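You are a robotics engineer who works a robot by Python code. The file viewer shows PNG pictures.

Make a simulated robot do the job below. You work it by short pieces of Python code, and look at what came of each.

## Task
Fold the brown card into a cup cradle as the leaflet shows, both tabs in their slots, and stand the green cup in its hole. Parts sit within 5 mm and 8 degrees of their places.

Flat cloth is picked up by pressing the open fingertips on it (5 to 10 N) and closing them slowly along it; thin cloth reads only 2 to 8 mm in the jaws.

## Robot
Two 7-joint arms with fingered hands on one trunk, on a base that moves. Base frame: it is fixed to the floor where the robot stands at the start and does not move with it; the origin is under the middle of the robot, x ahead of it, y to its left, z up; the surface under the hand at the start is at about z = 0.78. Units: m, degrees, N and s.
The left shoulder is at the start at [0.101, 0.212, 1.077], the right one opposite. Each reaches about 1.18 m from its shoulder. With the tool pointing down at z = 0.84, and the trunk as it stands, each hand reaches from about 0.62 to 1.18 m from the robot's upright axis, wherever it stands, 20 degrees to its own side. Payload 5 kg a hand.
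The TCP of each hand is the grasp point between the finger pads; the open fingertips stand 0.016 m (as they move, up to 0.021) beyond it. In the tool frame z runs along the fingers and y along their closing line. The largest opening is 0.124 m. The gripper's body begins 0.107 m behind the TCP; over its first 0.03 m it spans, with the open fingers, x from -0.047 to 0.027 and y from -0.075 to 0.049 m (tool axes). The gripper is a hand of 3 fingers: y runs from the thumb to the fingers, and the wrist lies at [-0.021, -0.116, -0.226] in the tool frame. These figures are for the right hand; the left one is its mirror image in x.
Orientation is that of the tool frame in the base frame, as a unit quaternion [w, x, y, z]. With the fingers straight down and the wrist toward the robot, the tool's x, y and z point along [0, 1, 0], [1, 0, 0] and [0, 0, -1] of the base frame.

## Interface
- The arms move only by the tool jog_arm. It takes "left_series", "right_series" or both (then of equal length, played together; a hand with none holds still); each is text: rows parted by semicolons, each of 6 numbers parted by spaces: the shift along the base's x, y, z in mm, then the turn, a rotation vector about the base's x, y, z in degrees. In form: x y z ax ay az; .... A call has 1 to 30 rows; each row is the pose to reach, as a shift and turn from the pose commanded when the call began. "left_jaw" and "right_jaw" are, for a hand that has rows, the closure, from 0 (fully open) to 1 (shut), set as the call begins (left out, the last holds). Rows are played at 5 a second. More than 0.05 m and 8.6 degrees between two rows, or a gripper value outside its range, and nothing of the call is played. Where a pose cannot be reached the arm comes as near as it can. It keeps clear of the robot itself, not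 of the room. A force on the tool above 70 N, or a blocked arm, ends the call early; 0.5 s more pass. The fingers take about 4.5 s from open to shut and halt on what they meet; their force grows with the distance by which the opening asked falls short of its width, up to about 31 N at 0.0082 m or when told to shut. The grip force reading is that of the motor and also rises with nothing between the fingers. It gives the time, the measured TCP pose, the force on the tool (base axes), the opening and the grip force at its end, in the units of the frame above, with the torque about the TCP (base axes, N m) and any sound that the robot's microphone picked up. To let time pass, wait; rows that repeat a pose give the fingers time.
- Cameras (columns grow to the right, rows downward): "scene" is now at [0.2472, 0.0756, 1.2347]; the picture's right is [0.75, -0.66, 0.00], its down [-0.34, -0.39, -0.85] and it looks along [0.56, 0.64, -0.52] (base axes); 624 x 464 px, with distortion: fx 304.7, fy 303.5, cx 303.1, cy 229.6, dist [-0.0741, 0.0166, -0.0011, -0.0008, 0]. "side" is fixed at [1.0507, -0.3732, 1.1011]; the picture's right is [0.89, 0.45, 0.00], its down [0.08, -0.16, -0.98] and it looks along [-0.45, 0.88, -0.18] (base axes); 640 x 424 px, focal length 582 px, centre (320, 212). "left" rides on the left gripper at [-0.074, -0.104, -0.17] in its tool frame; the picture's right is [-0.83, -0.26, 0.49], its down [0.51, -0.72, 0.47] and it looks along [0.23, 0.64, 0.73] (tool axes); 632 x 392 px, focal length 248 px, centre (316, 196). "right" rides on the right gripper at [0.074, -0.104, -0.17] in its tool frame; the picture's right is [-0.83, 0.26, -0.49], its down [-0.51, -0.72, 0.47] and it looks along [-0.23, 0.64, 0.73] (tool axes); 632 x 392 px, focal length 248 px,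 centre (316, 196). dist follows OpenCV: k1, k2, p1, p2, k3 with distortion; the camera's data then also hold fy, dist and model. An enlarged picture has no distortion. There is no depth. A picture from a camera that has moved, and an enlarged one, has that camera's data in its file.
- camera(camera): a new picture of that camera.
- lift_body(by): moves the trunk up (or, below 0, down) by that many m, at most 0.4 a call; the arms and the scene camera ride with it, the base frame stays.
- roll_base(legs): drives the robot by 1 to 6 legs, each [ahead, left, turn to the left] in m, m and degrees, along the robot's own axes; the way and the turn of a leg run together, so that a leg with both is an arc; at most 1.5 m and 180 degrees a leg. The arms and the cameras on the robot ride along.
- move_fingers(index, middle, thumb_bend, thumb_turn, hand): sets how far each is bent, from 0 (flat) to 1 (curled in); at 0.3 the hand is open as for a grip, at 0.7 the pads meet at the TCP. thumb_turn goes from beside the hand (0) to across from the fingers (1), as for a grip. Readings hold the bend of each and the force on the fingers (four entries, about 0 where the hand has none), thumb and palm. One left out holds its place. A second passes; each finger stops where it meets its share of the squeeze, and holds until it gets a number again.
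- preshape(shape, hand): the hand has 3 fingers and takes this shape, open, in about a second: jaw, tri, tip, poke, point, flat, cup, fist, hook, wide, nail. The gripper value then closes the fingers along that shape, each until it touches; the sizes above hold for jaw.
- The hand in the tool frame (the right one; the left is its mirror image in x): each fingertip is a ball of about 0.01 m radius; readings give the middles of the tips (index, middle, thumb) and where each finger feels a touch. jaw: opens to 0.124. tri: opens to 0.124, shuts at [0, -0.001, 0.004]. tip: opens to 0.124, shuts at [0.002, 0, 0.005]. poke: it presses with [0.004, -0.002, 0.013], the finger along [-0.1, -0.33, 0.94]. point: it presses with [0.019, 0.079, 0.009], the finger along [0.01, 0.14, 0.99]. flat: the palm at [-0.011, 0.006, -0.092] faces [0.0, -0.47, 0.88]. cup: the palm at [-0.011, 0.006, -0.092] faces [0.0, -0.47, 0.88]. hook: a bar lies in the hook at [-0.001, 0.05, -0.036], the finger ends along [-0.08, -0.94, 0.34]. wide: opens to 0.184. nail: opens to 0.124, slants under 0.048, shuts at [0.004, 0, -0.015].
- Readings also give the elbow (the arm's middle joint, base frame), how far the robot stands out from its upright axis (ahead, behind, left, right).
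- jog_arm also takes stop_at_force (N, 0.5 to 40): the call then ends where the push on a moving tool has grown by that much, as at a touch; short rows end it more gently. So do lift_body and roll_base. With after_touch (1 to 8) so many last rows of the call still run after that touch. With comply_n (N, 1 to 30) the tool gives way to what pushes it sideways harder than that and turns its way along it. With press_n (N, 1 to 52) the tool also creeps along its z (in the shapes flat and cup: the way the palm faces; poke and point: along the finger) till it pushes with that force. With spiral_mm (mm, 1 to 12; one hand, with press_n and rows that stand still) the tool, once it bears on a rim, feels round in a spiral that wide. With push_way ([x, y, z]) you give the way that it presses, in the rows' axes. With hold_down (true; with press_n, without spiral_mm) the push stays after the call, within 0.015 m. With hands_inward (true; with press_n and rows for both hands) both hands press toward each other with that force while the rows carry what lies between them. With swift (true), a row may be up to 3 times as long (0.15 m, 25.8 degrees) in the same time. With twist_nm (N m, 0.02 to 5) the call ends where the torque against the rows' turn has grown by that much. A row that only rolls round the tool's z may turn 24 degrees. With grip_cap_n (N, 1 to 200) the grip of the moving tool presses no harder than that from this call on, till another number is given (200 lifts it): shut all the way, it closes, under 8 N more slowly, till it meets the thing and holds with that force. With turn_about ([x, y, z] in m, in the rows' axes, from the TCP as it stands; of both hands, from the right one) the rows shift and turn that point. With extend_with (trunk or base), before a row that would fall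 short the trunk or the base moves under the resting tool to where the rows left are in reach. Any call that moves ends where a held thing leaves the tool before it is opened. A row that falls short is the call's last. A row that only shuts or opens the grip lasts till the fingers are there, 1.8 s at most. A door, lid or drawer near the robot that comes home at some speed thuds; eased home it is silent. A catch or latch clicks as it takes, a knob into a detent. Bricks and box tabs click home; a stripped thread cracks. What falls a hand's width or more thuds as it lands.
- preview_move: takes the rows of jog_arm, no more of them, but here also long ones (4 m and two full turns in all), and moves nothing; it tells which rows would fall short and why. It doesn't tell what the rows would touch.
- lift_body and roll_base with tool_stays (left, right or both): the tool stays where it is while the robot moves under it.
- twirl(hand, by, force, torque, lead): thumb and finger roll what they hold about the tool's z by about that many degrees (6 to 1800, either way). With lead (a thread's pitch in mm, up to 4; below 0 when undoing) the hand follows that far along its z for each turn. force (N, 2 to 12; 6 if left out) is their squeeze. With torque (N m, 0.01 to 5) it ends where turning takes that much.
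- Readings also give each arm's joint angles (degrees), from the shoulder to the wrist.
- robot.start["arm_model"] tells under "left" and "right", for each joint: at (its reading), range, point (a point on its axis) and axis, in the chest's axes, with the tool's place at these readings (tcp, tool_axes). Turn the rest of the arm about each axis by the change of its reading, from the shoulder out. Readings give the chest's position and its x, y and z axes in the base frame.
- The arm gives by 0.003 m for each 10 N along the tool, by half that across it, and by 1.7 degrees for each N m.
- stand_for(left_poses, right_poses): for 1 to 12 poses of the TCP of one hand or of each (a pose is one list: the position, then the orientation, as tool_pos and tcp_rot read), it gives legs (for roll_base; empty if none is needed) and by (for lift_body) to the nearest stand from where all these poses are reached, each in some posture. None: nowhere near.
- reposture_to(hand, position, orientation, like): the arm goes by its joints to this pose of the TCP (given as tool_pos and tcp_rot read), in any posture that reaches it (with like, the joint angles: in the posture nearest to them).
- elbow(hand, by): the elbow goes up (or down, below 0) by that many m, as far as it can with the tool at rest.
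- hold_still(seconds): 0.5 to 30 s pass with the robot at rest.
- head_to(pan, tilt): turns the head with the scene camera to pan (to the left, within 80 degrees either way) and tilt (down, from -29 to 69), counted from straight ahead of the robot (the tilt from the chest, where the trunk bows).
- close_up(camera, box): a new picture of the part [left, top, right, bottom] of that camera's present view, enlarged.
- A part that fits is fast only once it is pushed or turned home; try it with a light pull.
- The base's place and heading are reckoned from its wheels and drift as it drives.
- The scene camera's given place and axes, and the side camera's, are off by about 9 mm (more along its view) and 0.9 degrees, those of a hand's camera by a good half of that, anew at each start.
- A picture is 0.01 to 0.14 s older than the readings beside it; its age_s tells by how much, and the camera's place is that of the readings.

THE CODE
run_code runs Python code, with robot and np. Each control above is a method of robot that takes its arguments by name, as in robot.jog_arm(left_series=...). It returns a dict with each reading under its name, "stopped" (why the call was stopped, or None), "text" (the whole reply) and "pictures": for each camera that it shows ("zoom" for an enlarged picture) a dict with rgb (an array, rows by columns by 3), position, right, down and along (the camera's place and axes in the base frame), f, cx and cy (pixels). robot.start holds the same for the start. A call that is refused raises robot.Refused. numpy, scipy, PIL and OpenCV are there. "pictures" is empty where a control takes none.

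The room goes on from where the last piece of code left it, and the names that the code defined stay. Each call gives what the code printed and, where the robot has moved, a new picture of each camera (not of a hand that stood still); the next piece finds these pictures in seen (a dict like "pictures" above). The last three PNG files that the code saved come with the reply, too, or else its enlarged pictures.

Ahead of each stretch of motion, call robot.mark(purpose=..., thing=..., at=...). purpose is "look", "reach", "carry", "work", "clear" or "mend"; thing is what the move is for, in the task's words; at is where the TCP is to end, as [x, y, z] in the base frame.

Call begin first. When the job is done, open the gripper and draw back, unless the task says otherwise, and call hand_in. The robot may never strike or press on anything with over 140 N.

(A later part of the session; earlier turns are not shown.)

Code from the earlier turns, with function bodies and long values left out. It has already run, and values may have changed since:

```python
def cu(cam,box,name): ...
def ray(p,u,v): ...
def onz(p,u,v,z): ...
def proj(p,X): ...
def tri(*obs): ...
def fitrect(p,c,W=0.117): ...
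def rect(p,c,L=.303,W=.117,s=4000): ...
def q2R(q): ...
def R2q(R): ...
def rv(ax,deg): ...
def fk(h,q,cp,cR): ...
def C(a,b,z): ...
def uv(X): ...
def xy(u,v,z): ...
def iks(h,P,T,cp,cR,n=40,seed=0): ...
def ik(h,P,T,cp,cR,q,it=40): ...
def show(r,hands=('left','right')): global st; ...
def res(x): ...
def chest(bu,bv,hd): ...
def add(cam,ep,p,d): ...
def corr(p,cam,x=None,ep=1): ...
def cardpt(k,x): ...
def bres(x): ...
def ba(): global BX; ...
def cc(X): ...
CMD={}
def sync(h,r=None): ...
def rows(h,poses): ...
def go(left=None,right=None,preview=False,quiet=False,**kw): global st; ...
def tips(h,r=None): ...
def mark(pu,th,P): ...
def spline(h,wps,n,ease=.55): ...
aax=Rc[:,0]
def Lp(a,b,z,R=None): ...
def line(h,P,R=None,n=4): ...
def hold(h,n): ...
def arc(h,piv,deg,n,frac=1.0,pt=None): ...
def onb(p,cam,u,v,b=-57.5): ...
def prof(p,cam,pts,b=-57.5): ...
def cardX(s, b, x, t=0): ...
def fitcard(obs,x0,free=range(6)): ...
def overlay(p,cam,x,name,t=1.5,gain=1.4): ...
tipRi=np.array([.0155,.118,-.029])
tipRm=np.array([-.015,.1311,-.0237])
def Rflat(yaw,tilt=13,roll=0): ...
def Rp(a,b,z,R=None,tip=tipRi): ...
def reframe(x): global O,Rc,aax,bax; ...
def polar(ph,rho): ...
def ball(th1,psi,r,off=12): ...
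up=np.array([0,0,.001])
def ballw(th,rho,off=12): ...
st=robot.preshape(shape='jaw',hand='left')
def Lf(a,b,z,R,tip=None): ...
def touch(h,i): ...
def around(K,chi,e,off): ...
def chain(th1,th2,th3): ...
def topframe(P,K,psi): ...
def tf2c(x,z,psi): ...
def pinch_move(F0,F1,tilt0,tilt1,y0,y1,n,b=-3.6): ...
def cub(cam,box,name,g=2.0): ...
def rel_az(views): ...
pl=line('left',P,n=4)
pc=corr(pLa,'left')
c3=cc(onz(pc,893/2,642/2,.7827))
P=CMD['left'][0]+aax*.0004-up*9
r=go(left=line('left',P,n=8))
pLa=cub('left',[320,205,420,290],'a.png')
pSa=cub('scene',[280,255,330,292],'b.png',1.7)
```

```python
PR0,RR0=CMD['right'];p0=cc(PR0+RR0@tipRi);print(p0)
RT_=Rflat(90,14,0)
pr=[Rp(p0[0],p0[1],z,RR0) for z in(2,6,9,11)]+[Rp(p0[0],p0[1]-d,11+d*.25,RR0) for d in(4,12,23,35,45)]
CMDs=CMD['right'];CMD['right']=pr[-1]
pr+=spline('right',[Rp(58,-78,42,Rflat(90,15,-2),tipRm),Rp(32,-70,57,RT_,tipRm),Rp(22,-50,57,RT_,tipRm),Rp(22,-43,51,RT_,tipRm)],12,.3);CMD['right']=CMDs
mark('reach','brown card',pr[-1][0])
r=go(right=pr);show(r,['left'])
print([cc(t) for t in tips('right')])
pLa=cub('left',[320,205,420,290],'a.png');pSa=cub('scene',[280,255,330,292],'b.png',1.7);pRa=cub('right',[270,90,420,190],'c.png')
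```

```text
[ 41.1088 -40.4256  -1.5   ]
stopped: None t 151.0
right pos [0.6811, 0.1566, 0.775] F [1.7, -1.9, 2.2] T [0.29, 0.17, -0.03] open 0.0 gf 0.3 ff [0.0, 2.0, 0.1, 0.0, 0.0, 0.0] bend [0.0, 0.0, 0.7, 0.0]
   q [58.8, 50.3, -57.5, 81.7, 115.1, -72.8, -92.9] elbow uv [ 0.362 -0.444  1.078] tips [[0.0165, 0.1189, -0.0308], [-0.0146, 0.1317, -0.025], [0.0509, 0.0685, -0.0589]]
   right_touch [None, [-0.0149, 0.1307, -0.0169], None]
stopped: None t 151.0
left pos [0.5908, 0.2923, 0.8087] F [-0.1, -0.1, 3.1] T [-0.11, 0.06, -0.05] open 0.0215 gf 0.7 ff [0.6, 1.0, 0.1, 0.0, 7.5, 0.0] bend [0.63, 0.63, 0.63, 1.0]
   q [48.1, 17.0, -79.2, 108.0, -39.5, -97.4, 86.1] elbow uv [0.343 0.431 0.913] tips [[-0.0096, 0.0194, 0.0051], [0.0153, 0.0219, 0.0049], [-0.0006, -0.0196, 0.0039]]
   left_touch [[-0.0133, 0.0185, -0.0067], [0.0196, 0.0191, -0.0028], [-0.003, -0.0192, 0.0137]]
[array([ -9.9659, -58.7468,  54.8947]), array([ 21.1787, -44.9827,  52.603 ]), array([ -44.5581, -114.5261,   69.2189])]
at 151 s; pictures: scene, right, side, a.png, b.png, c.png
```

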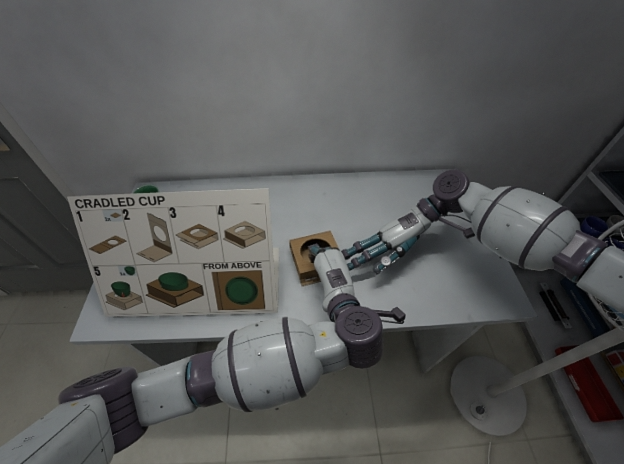

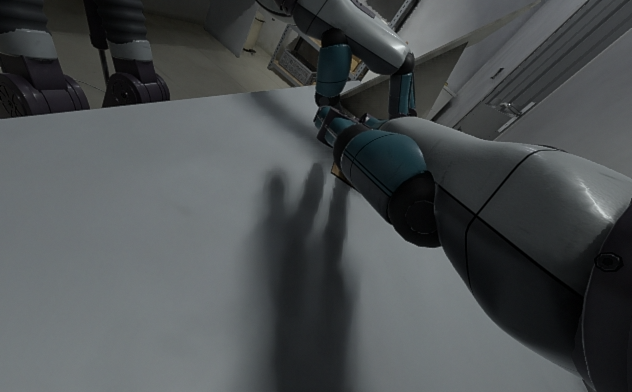

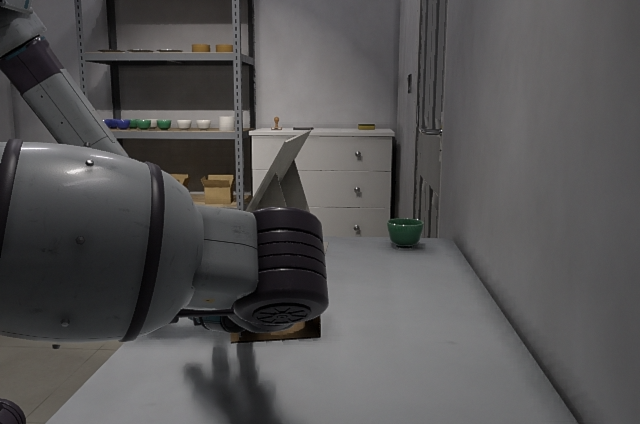

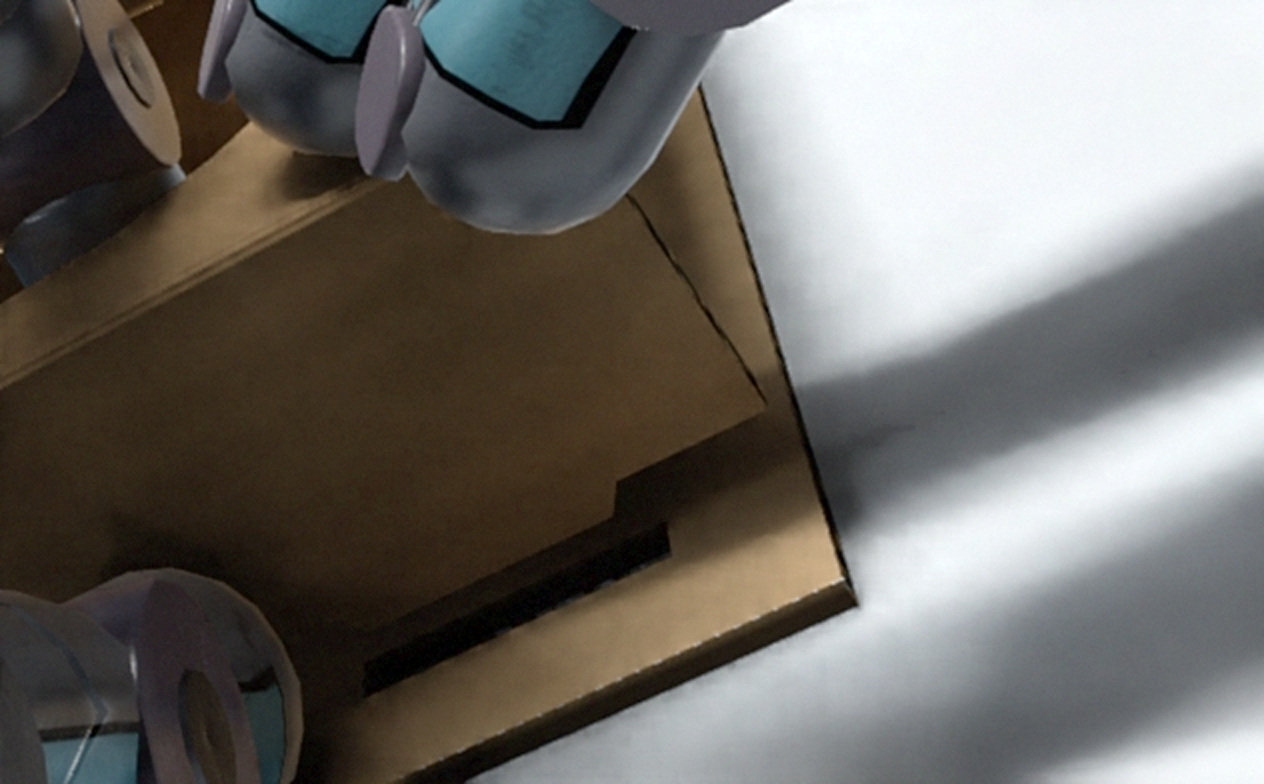

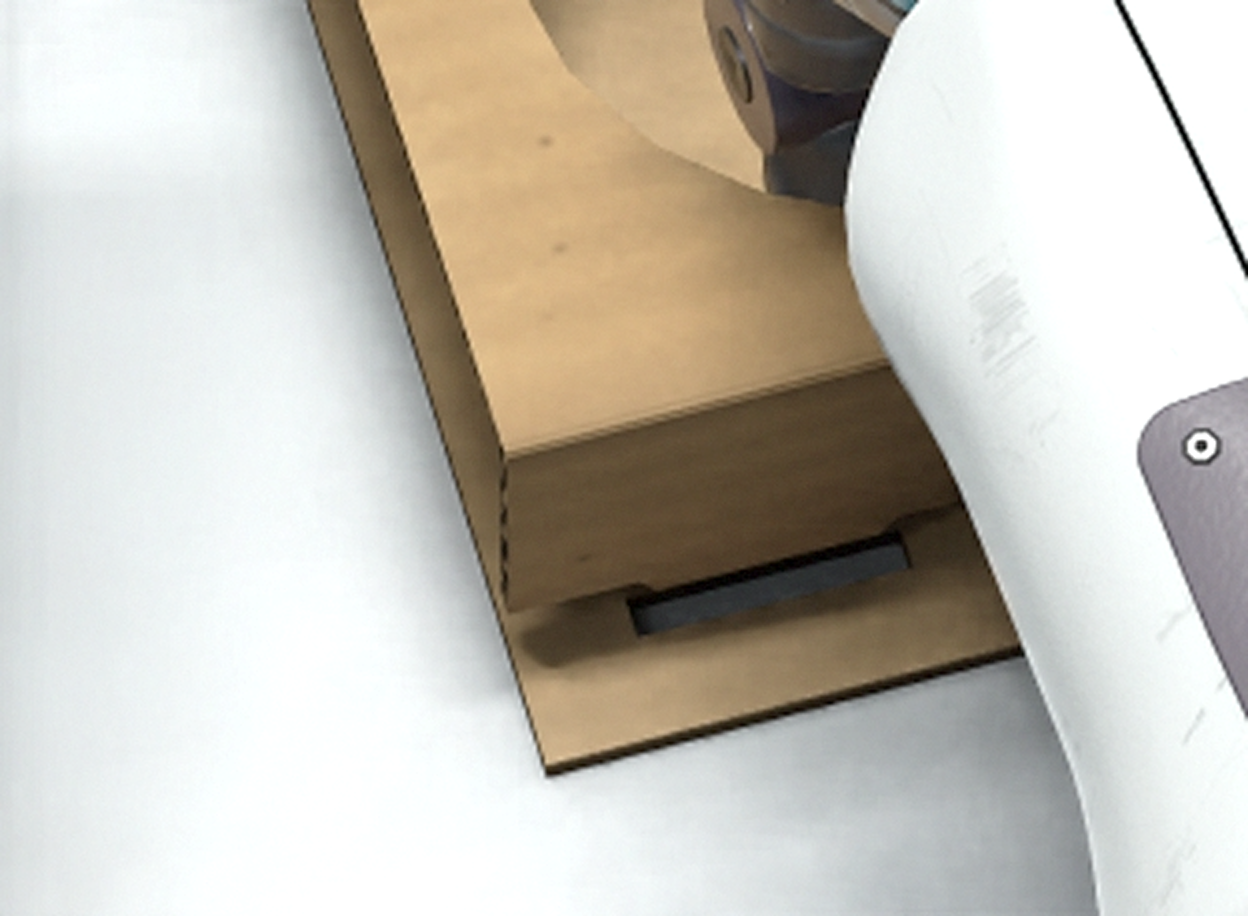

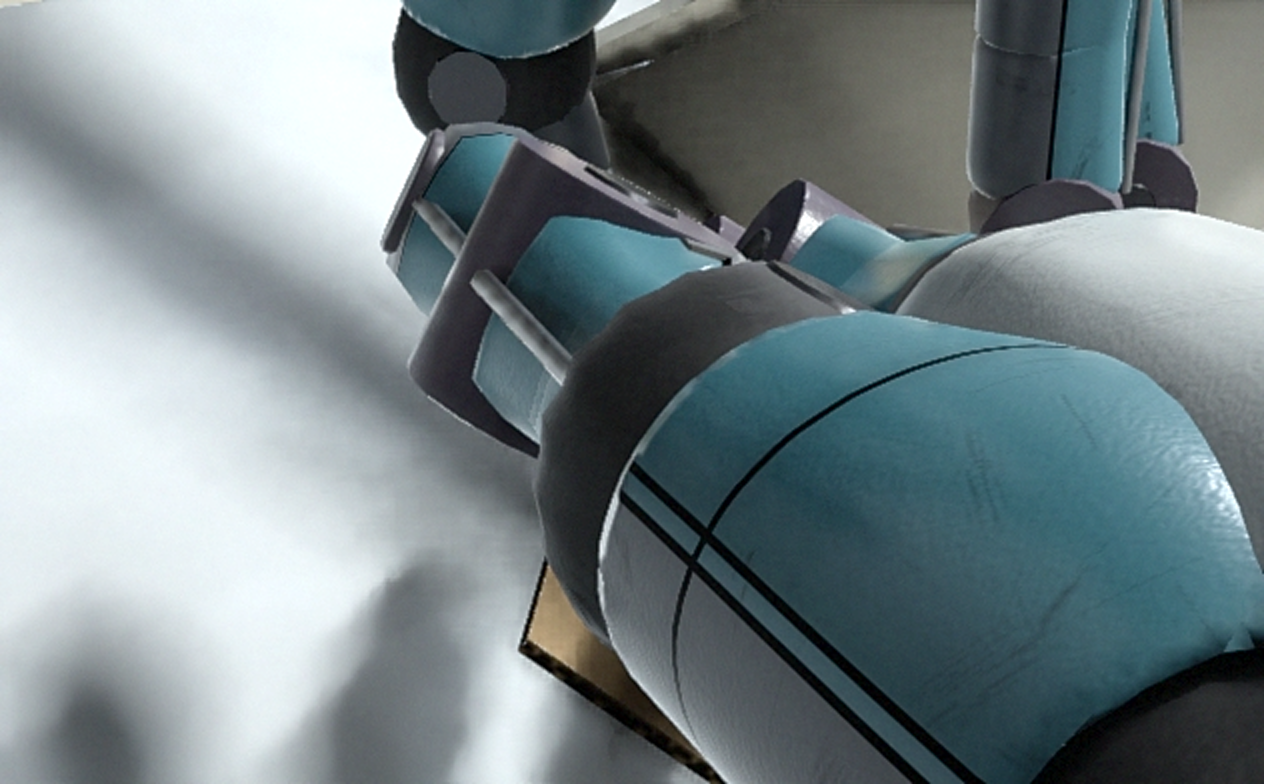

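```python
print('shoulder outer',rel_az([(pLa,'left',(846,580),(766,404)),(pSa,'scene',(546,766),(508,614))]))
print('tab outer',rel_az([(pLa,'left',(846,580),(613,517)),(pSa,'scene',(546,766),(656,594))]))
print('slot near',rel_az([(pLa,'left',(846,580),(670,557)),(pSa,'scene',(546,766),(637,637))]))
c3=cc(onz(corr(pSa,'scene'),546/2,766/2,.7827));print(onb(pSa,'scene',506/2,457/2,c3[1])-[c3[0],0])
print([cc(t) for t in tips('left')]);print([touch('left',i) for i in range(3) if st['left_touch'][i]],touch('right',1))
pDa=cub('side',[220,300,335,355],'c.png',1.8)
```

```text
left corner [ -4.6 -59.3   2.7] own plane [19.7  6.6]
scene corner [ 5.6 58.3  2.7] own plane [11.4 14.6]
shoulder outer [13.7047 10.4219]
left corner [ -4.6 -59.3   2.7] own plane [-58.2  54.4]
scene corner [ 5.6 58.3  2.7] own plane [-34.1  93.3]
tab outer [11.6428  9.014 ]
left corner [ -4.6 -59.3   2.7] own plane [-52.3  47.1]
scene corner [ 5.6 58.3  2.7] own plane [-28.8  76.7]
slot near [10.0288  4.4475]
[10.2462 47.0978]
[array([ 39.5624, -13.2171,  35.3454]), array([41.5097, 11.6844, 36.9026]), array([ 6.5786, -4.2399, 14.4907])]
[array([ 32.2088, -16.9172,  44.6176]), array([34.8751, 15.983 , 41.7113]), array([12.4005, -6.64  ,  6.5973])] [ 21.501  -43.8976  44.5148]
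at 151 s; pictures: c.png
```

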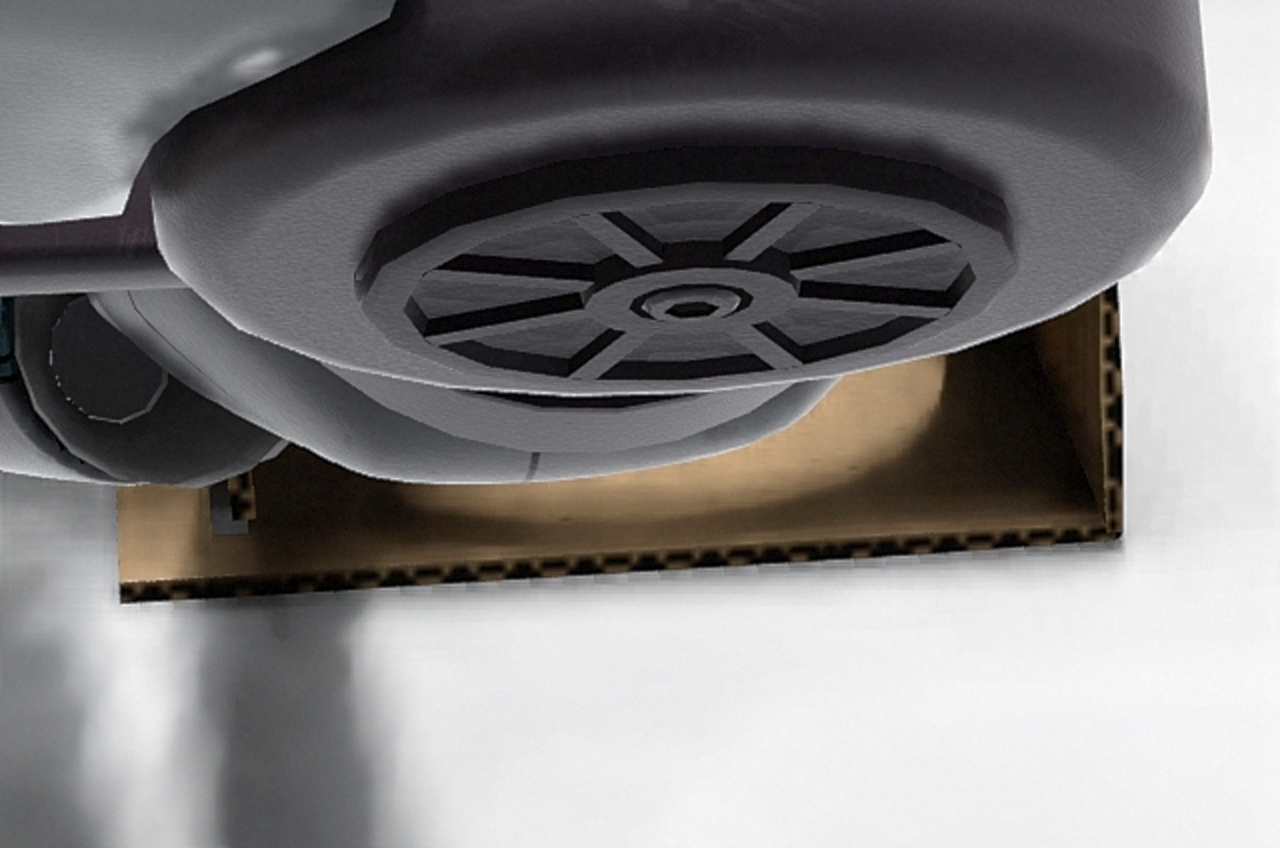

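```python
P=CMD['right'][0]-up*7+aax*.001
mark('work','brown card',P)
r=go(right=line('right',P,n=7));show(r,['left'])
print([cc(t) for t in tips('right')],[cc(t) for t in tips('left')])
pLa=cub('left',[320,205,420,290],'a.png');pDa=cub('side',[220,300,335,355],'c.png',1.8)
```

```text
stopped: None t 153.0
right pos [0.6811, 0.1586, 0.7683] F [-0.2, -1.4, 4.1] T [0.56, 0.26, 0.05] open 0.0 gf 0.0 ff [0.1, 4.6, 0.0, 0.1, 0.0, 0.0] bend [0.0, 0.0, 0.7, 0.0]
   q [58.3, 49.7, -57.3, 80.7, 115.4, -73.1, -94.2] elbow uv [ 0.36  -0.442  1.074] tips [[0.0165, 0.1189, -0.0308], [-0.0146, 0.1317, -0.025], [0.0509, 0.0685, -0.0589]]
   right_touch [None, [-0.0148, 0.1299, -0.0179], None]
stopped: None t 153.0
left pos [0.5907, 0.2922, 0.8084] F [1.0, -0.8, 2.9] T [-0.08, 0.03, -0.02] open 0.0211 gf 0.8 ff [0.2, 2.0, 0.0, 0.1, 8.2, 0.1] bend [0.64, 0.62, 0.63, 1.0]
   q [48.1, 17.0, -79.2, 108.0, -39.4, -97.3, 86.1] elbow uv [0.343 0.431 0.913] tips [[-0.0096, 0.0194, 0.0051], [0.0153, 0.0219, 0.0049], [0.0001, -0.0175, 0.0035]]
   left_touch [[-0.0123, 0.0162, -0.0042], [0.0199, 0.0171, -0.0001], [-0.0038, -0.0193, 0.0138]]
[array([ -9.2892, -57.8643,  49.2392]), array([ 21.8012, -43.9465,  47.149 ]), array([ -43.6727, -113.9308,   62.931 ])] [array([ 39.4203, -13.2306,  35.0529]), array([41.3885, 11.6733, 36.5448]), array([ 7.942 , -3.5769, 15.7091])]
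at 153 s; pictures: scene, right, side, a.png, c.png
```

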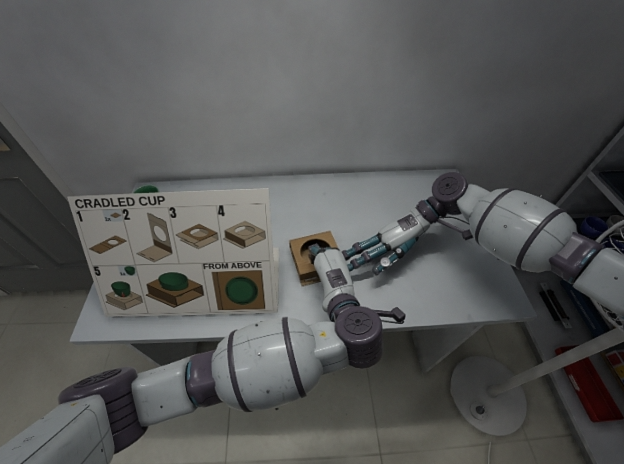

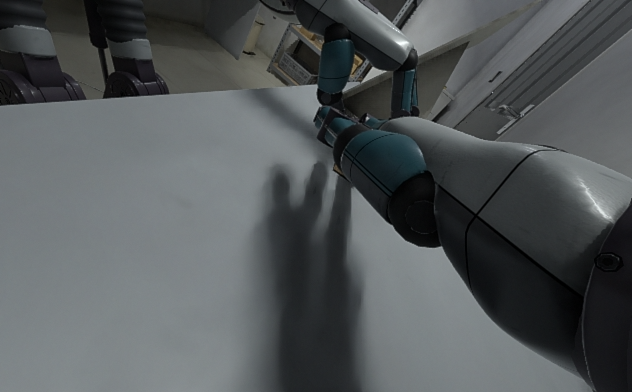

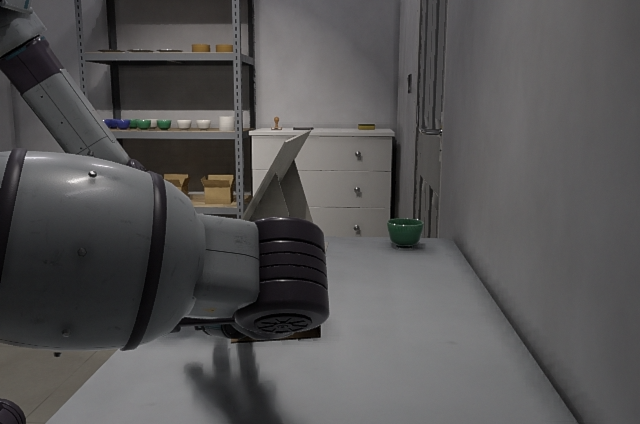

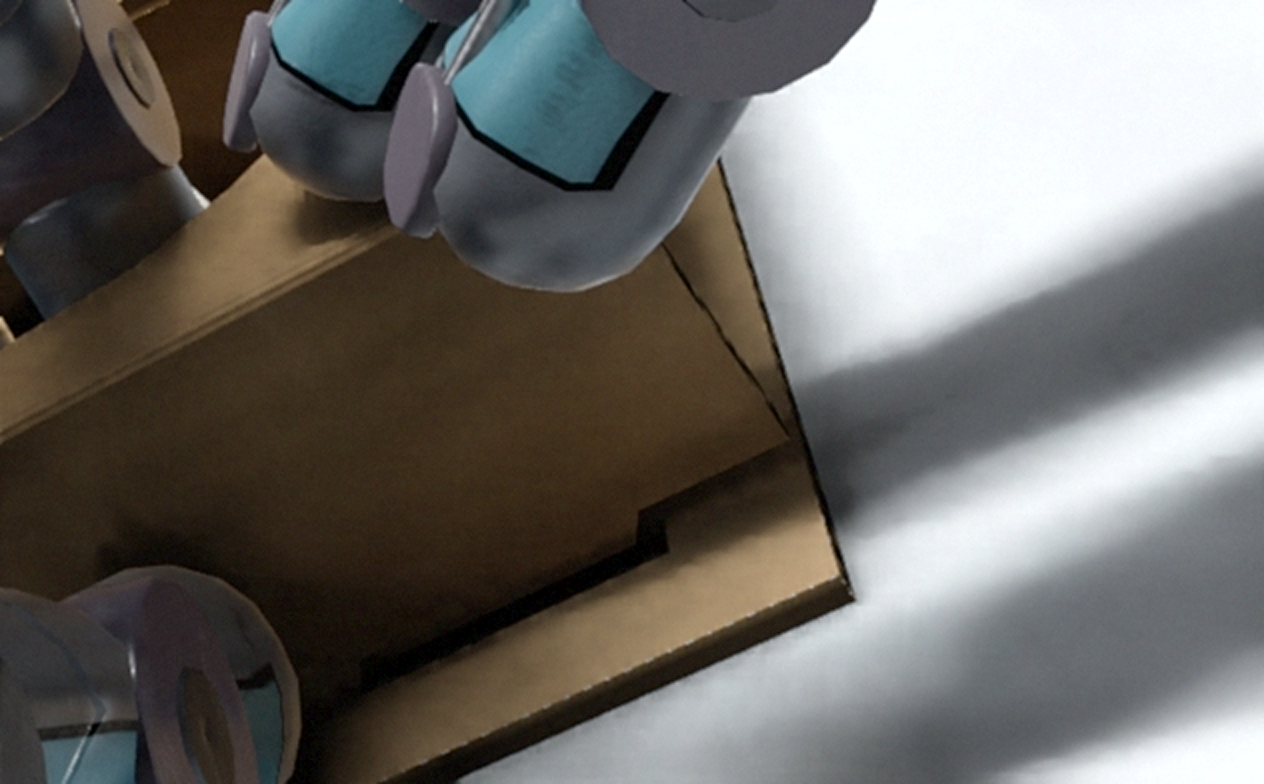

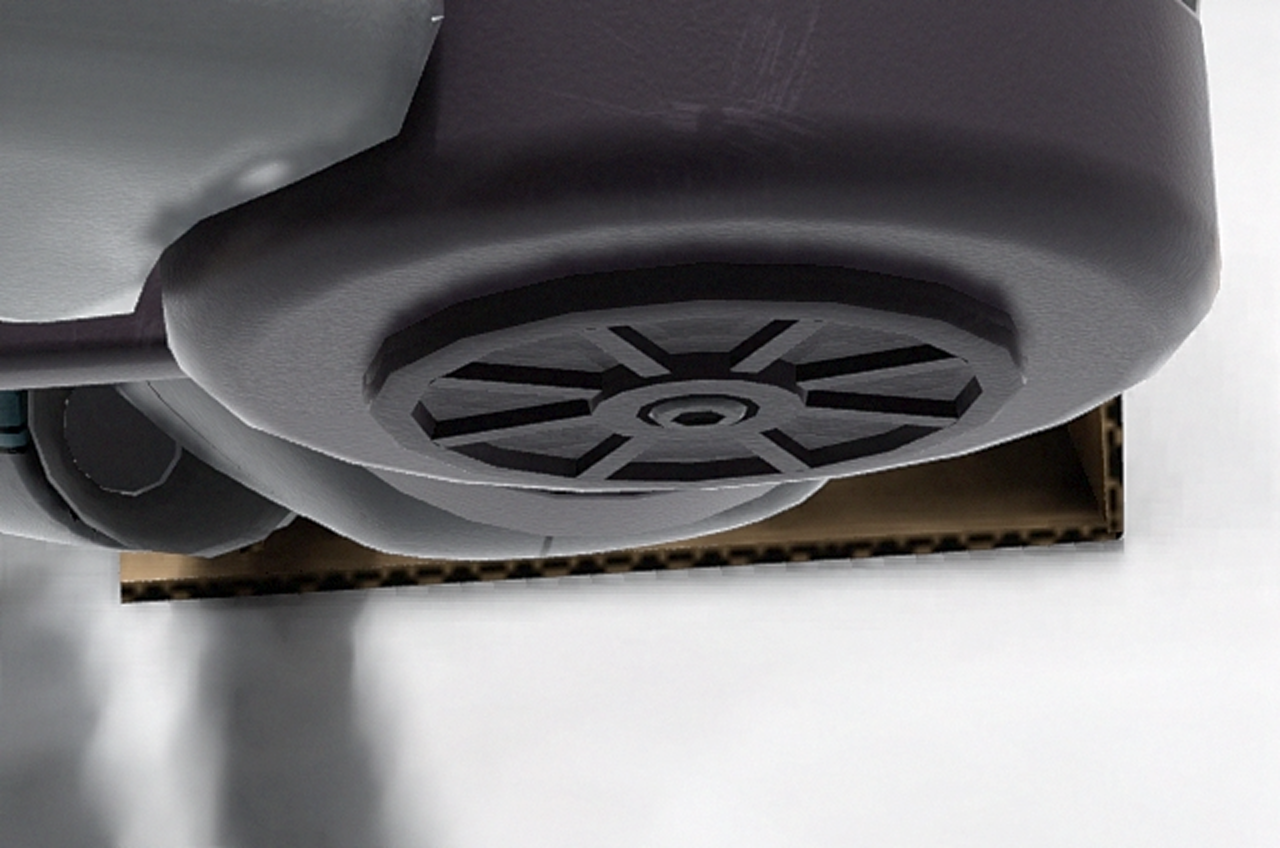

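```python
P=CMD['left'][0]+up*4.5-aax*.001
mark('work','brown card',P)
r=go(left=line('left',P,n=6),left_jaw=.785);show(r,['right'])
print([cc(t) for t in tips('right')],[cc(t) for t in tips('left')])
pLa=cub('left',[320,205,420,290],'a.png');pSa=cub('scene',[280,255,330,292],'b.png',1.7);pDa=cub('side',[220,300,335,355],'c.png',1.8)
```

```text
stopped: None t 155.3
left pos [0.5889, 0.2909, 0.8129] F [0.7, 0.1, -0.7] T [-0.03, 0.01, -0.02] open 0.0251 gf 0.2 ff [0.0, 0.9, 0.0, 0.0, 0.2, 0.0] bend [0.62, 0.61, 0.62, 1.0]
   q [48.1, 17.0, -79.1, 108.5, -39.6, -97.7, 85.6] elbow uv [0.343 0.431 0.913] tips [[-0.0089, 0.0212, 0.0048], [0.0156, 0.0233, 0.0055], [0.0007, -0.0225, 0.0039]]
   left_touch [None, [0.0198, 0.0169, 0.0007], None]
stopped: None t 155.3
right pos [0.6814, 0.159, 0.7705] F [-1.0, 0.6, 5.6] T [0.61, 0.4, 0.03] open 0.0 gf 0.1 ff [0.0, 6.3, 0.1, 0.0, 0.0, 0.0] bend [0.0, 0.0, 0.7, 0.0]
   q [58.3, 49.7, -57.2, 80.7, 115.6, -73.1, -94.3] elbow uv [ 0.36  -0.442  1.074] tips [[0.0165, 0.1189, -0.0308], [-0.0156, 0.1313, -0.0242], [0.0509, 0.0685, -0.0589]]
   right_touch [None, [-0.0157, 0.1296, -0.0162], None]
[array([ -8.6529, -57.9395,  51.8297]), array([ 23.4726, -44.2498,  48.9533]), array([ -43.165 , -113.9877,   65.27  ])] [array([ 38.5155, -12.4238,  40.8294]), array([40.6286, 12.0775, 41.4411]), array([ 1.8445, -2.8389, 17.038 ])]
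at 155 s; pictures: scene, left, side, a.png, b.png, c.png
```

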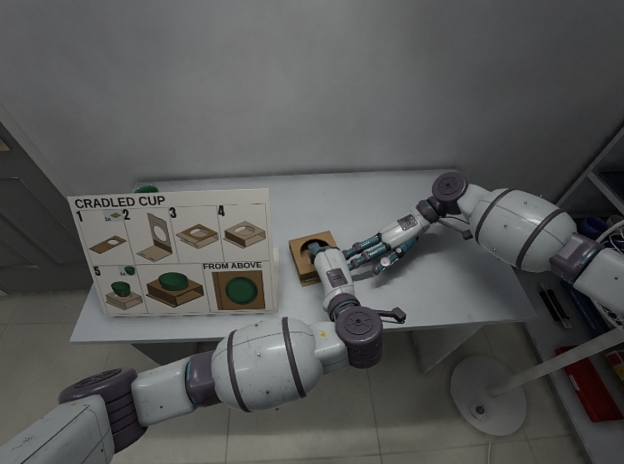

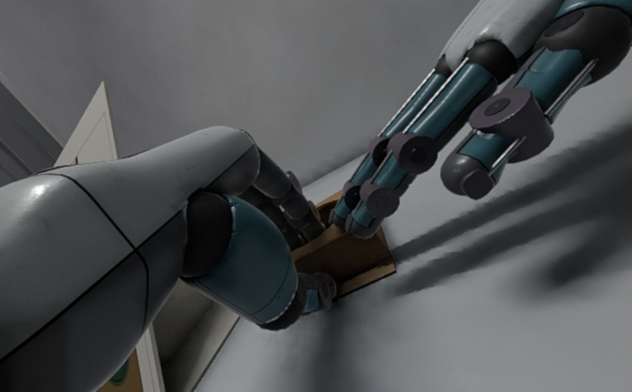

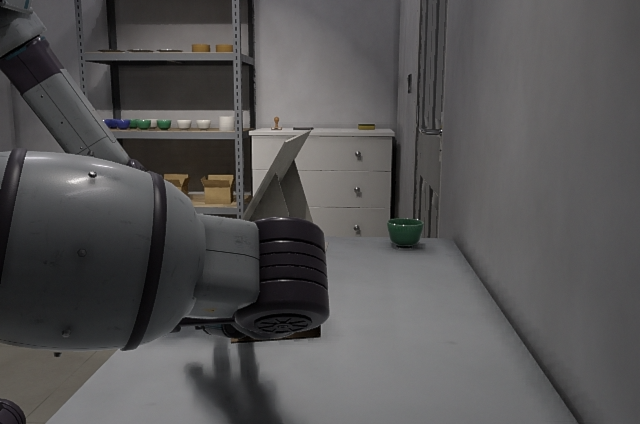

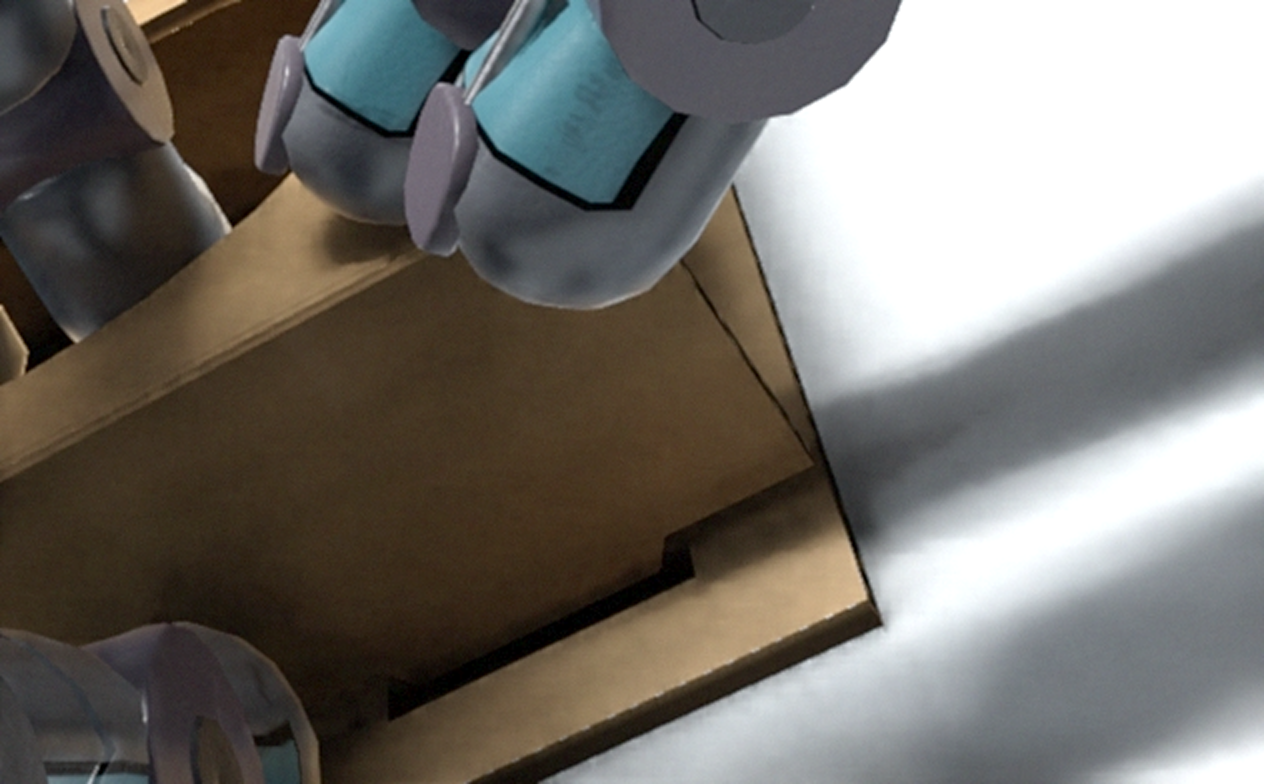

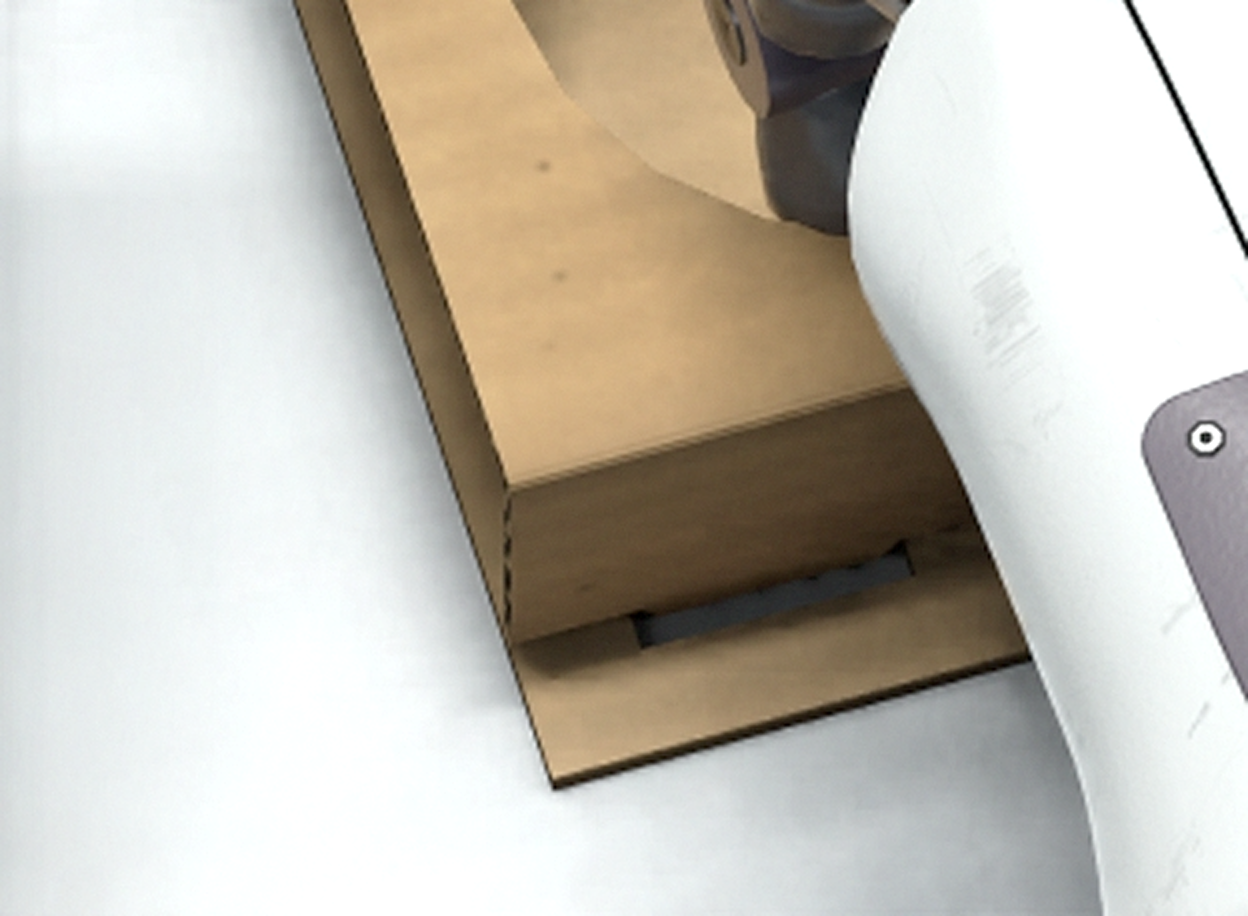

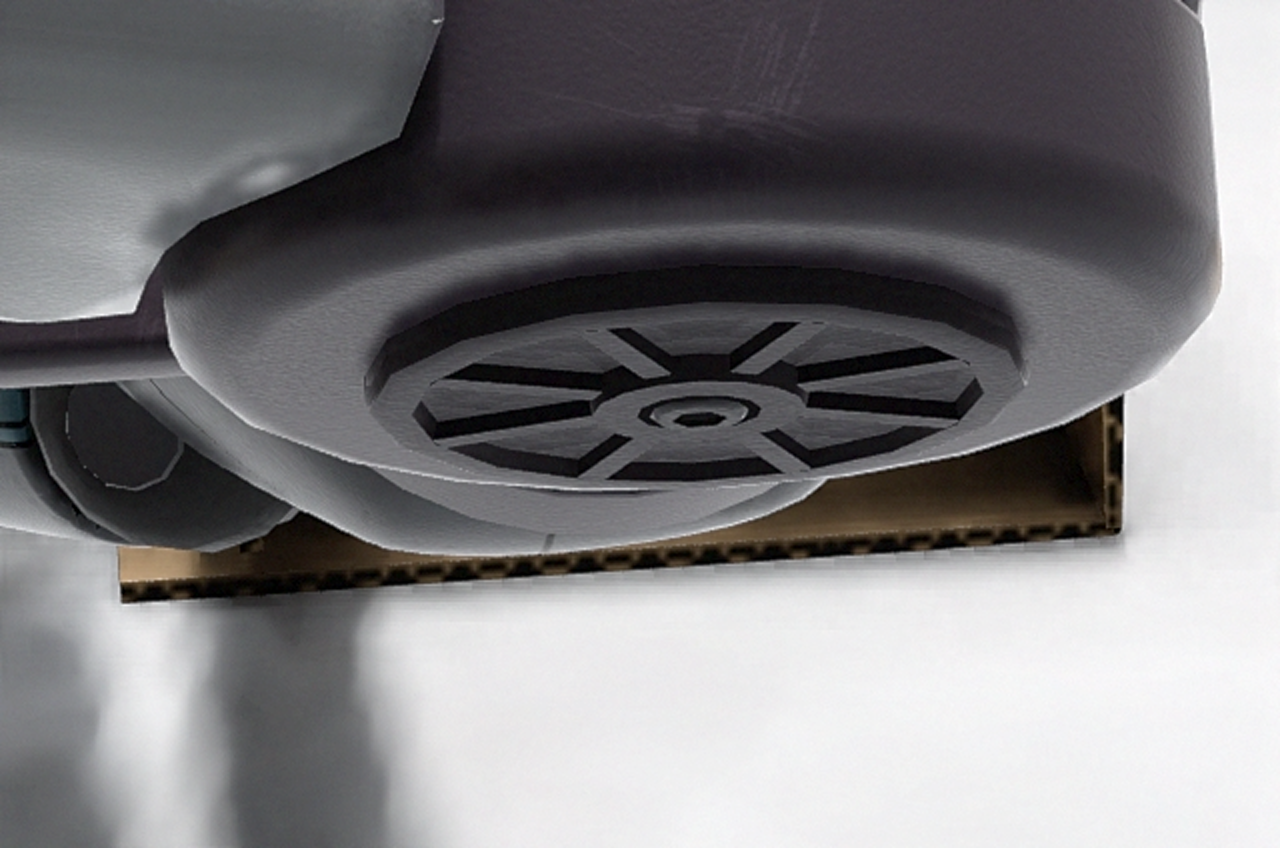

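```python
pl=line('left',CMD['left'][0]+aax*.0026,n=3);pl+=[pl[-1]]*7
pr=hold('right',3)+line('right',CMD['right'][0]+up*4.2,n=7)
mark('work','brown card',pr[-1][0])
r=go(left=pl,right=pr)
print([cc(t) for t in tips('right')],[cc(t) for t in tips('left')])
pLa=cub('left',[320,205,420,290],'a.png');pSa=cub('scene',[280,255,330,292],'b.png',1.7);pDa=cub('side',[220,300,335,355],'c.png',1.8)
```

```text
stopped: None t 157.8
left pos [0.5911, 0.294, 0.8107] F [-0.1, -1.3, 0.4] T [-0.01, 0.01, -0.01] open 0.0264 gf 0.1 ff [0.1, 0.2, 0.0, 0.0, 0.6, 0.1] bend [0.62, 0.61, 0.61, 1.0]
   q [48.1, 17.0, -79.0, 108.3, -39.5, -97.4, 85.6] elbow uv [0.347 0.431 0.915] tips [[-0.0089, 0.0212, 0.0048], [0.0165, 0.0231, 0.0051], [-0.0002, -0.0209, 0.0036]]
   left_touch [None, None, [0.0005, -0.0121, 0.0079]]
right pos [0.6813, 0.1595, 0.7744] F [-0.1, 1.6, 4.5] T [0.39, 0.25, 0.01] open 0.0 gf 0.1 ff [0.0, 4.1, 0.0, 0.0, 0.0, 0.0] bend [0.0, 0.01, 0.7, 0.0]
   q [58.5, 49.9, -57.2, 81.3, 115.1, -73.0, -93.4] elbow uv [ 0.362 -0.445  1.076] tips [[0.0165, 0.1189, -0.0308], [-0.0156, 0.1302, -0.0223], [0.0509, 0.0685, -0.0589]]
   right_touch [None, [-0.0153, 0.1279, -0.0152], None]
[array([ -8.0598, -56.8294,  54.6741]), array([ 24.0988, -43.8203,  49.4838]), array([ -42.6798, -112.6561,   68.7438])] [array([ 42.17  , -11.3774,  38.6294]), array([43.8923, 14.0235, 39.4602]), array([ 6.655 , -2.6922, 15.9843])]
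at 158 s; pictures: scene, right, side, a.png, b.png, c.png
```

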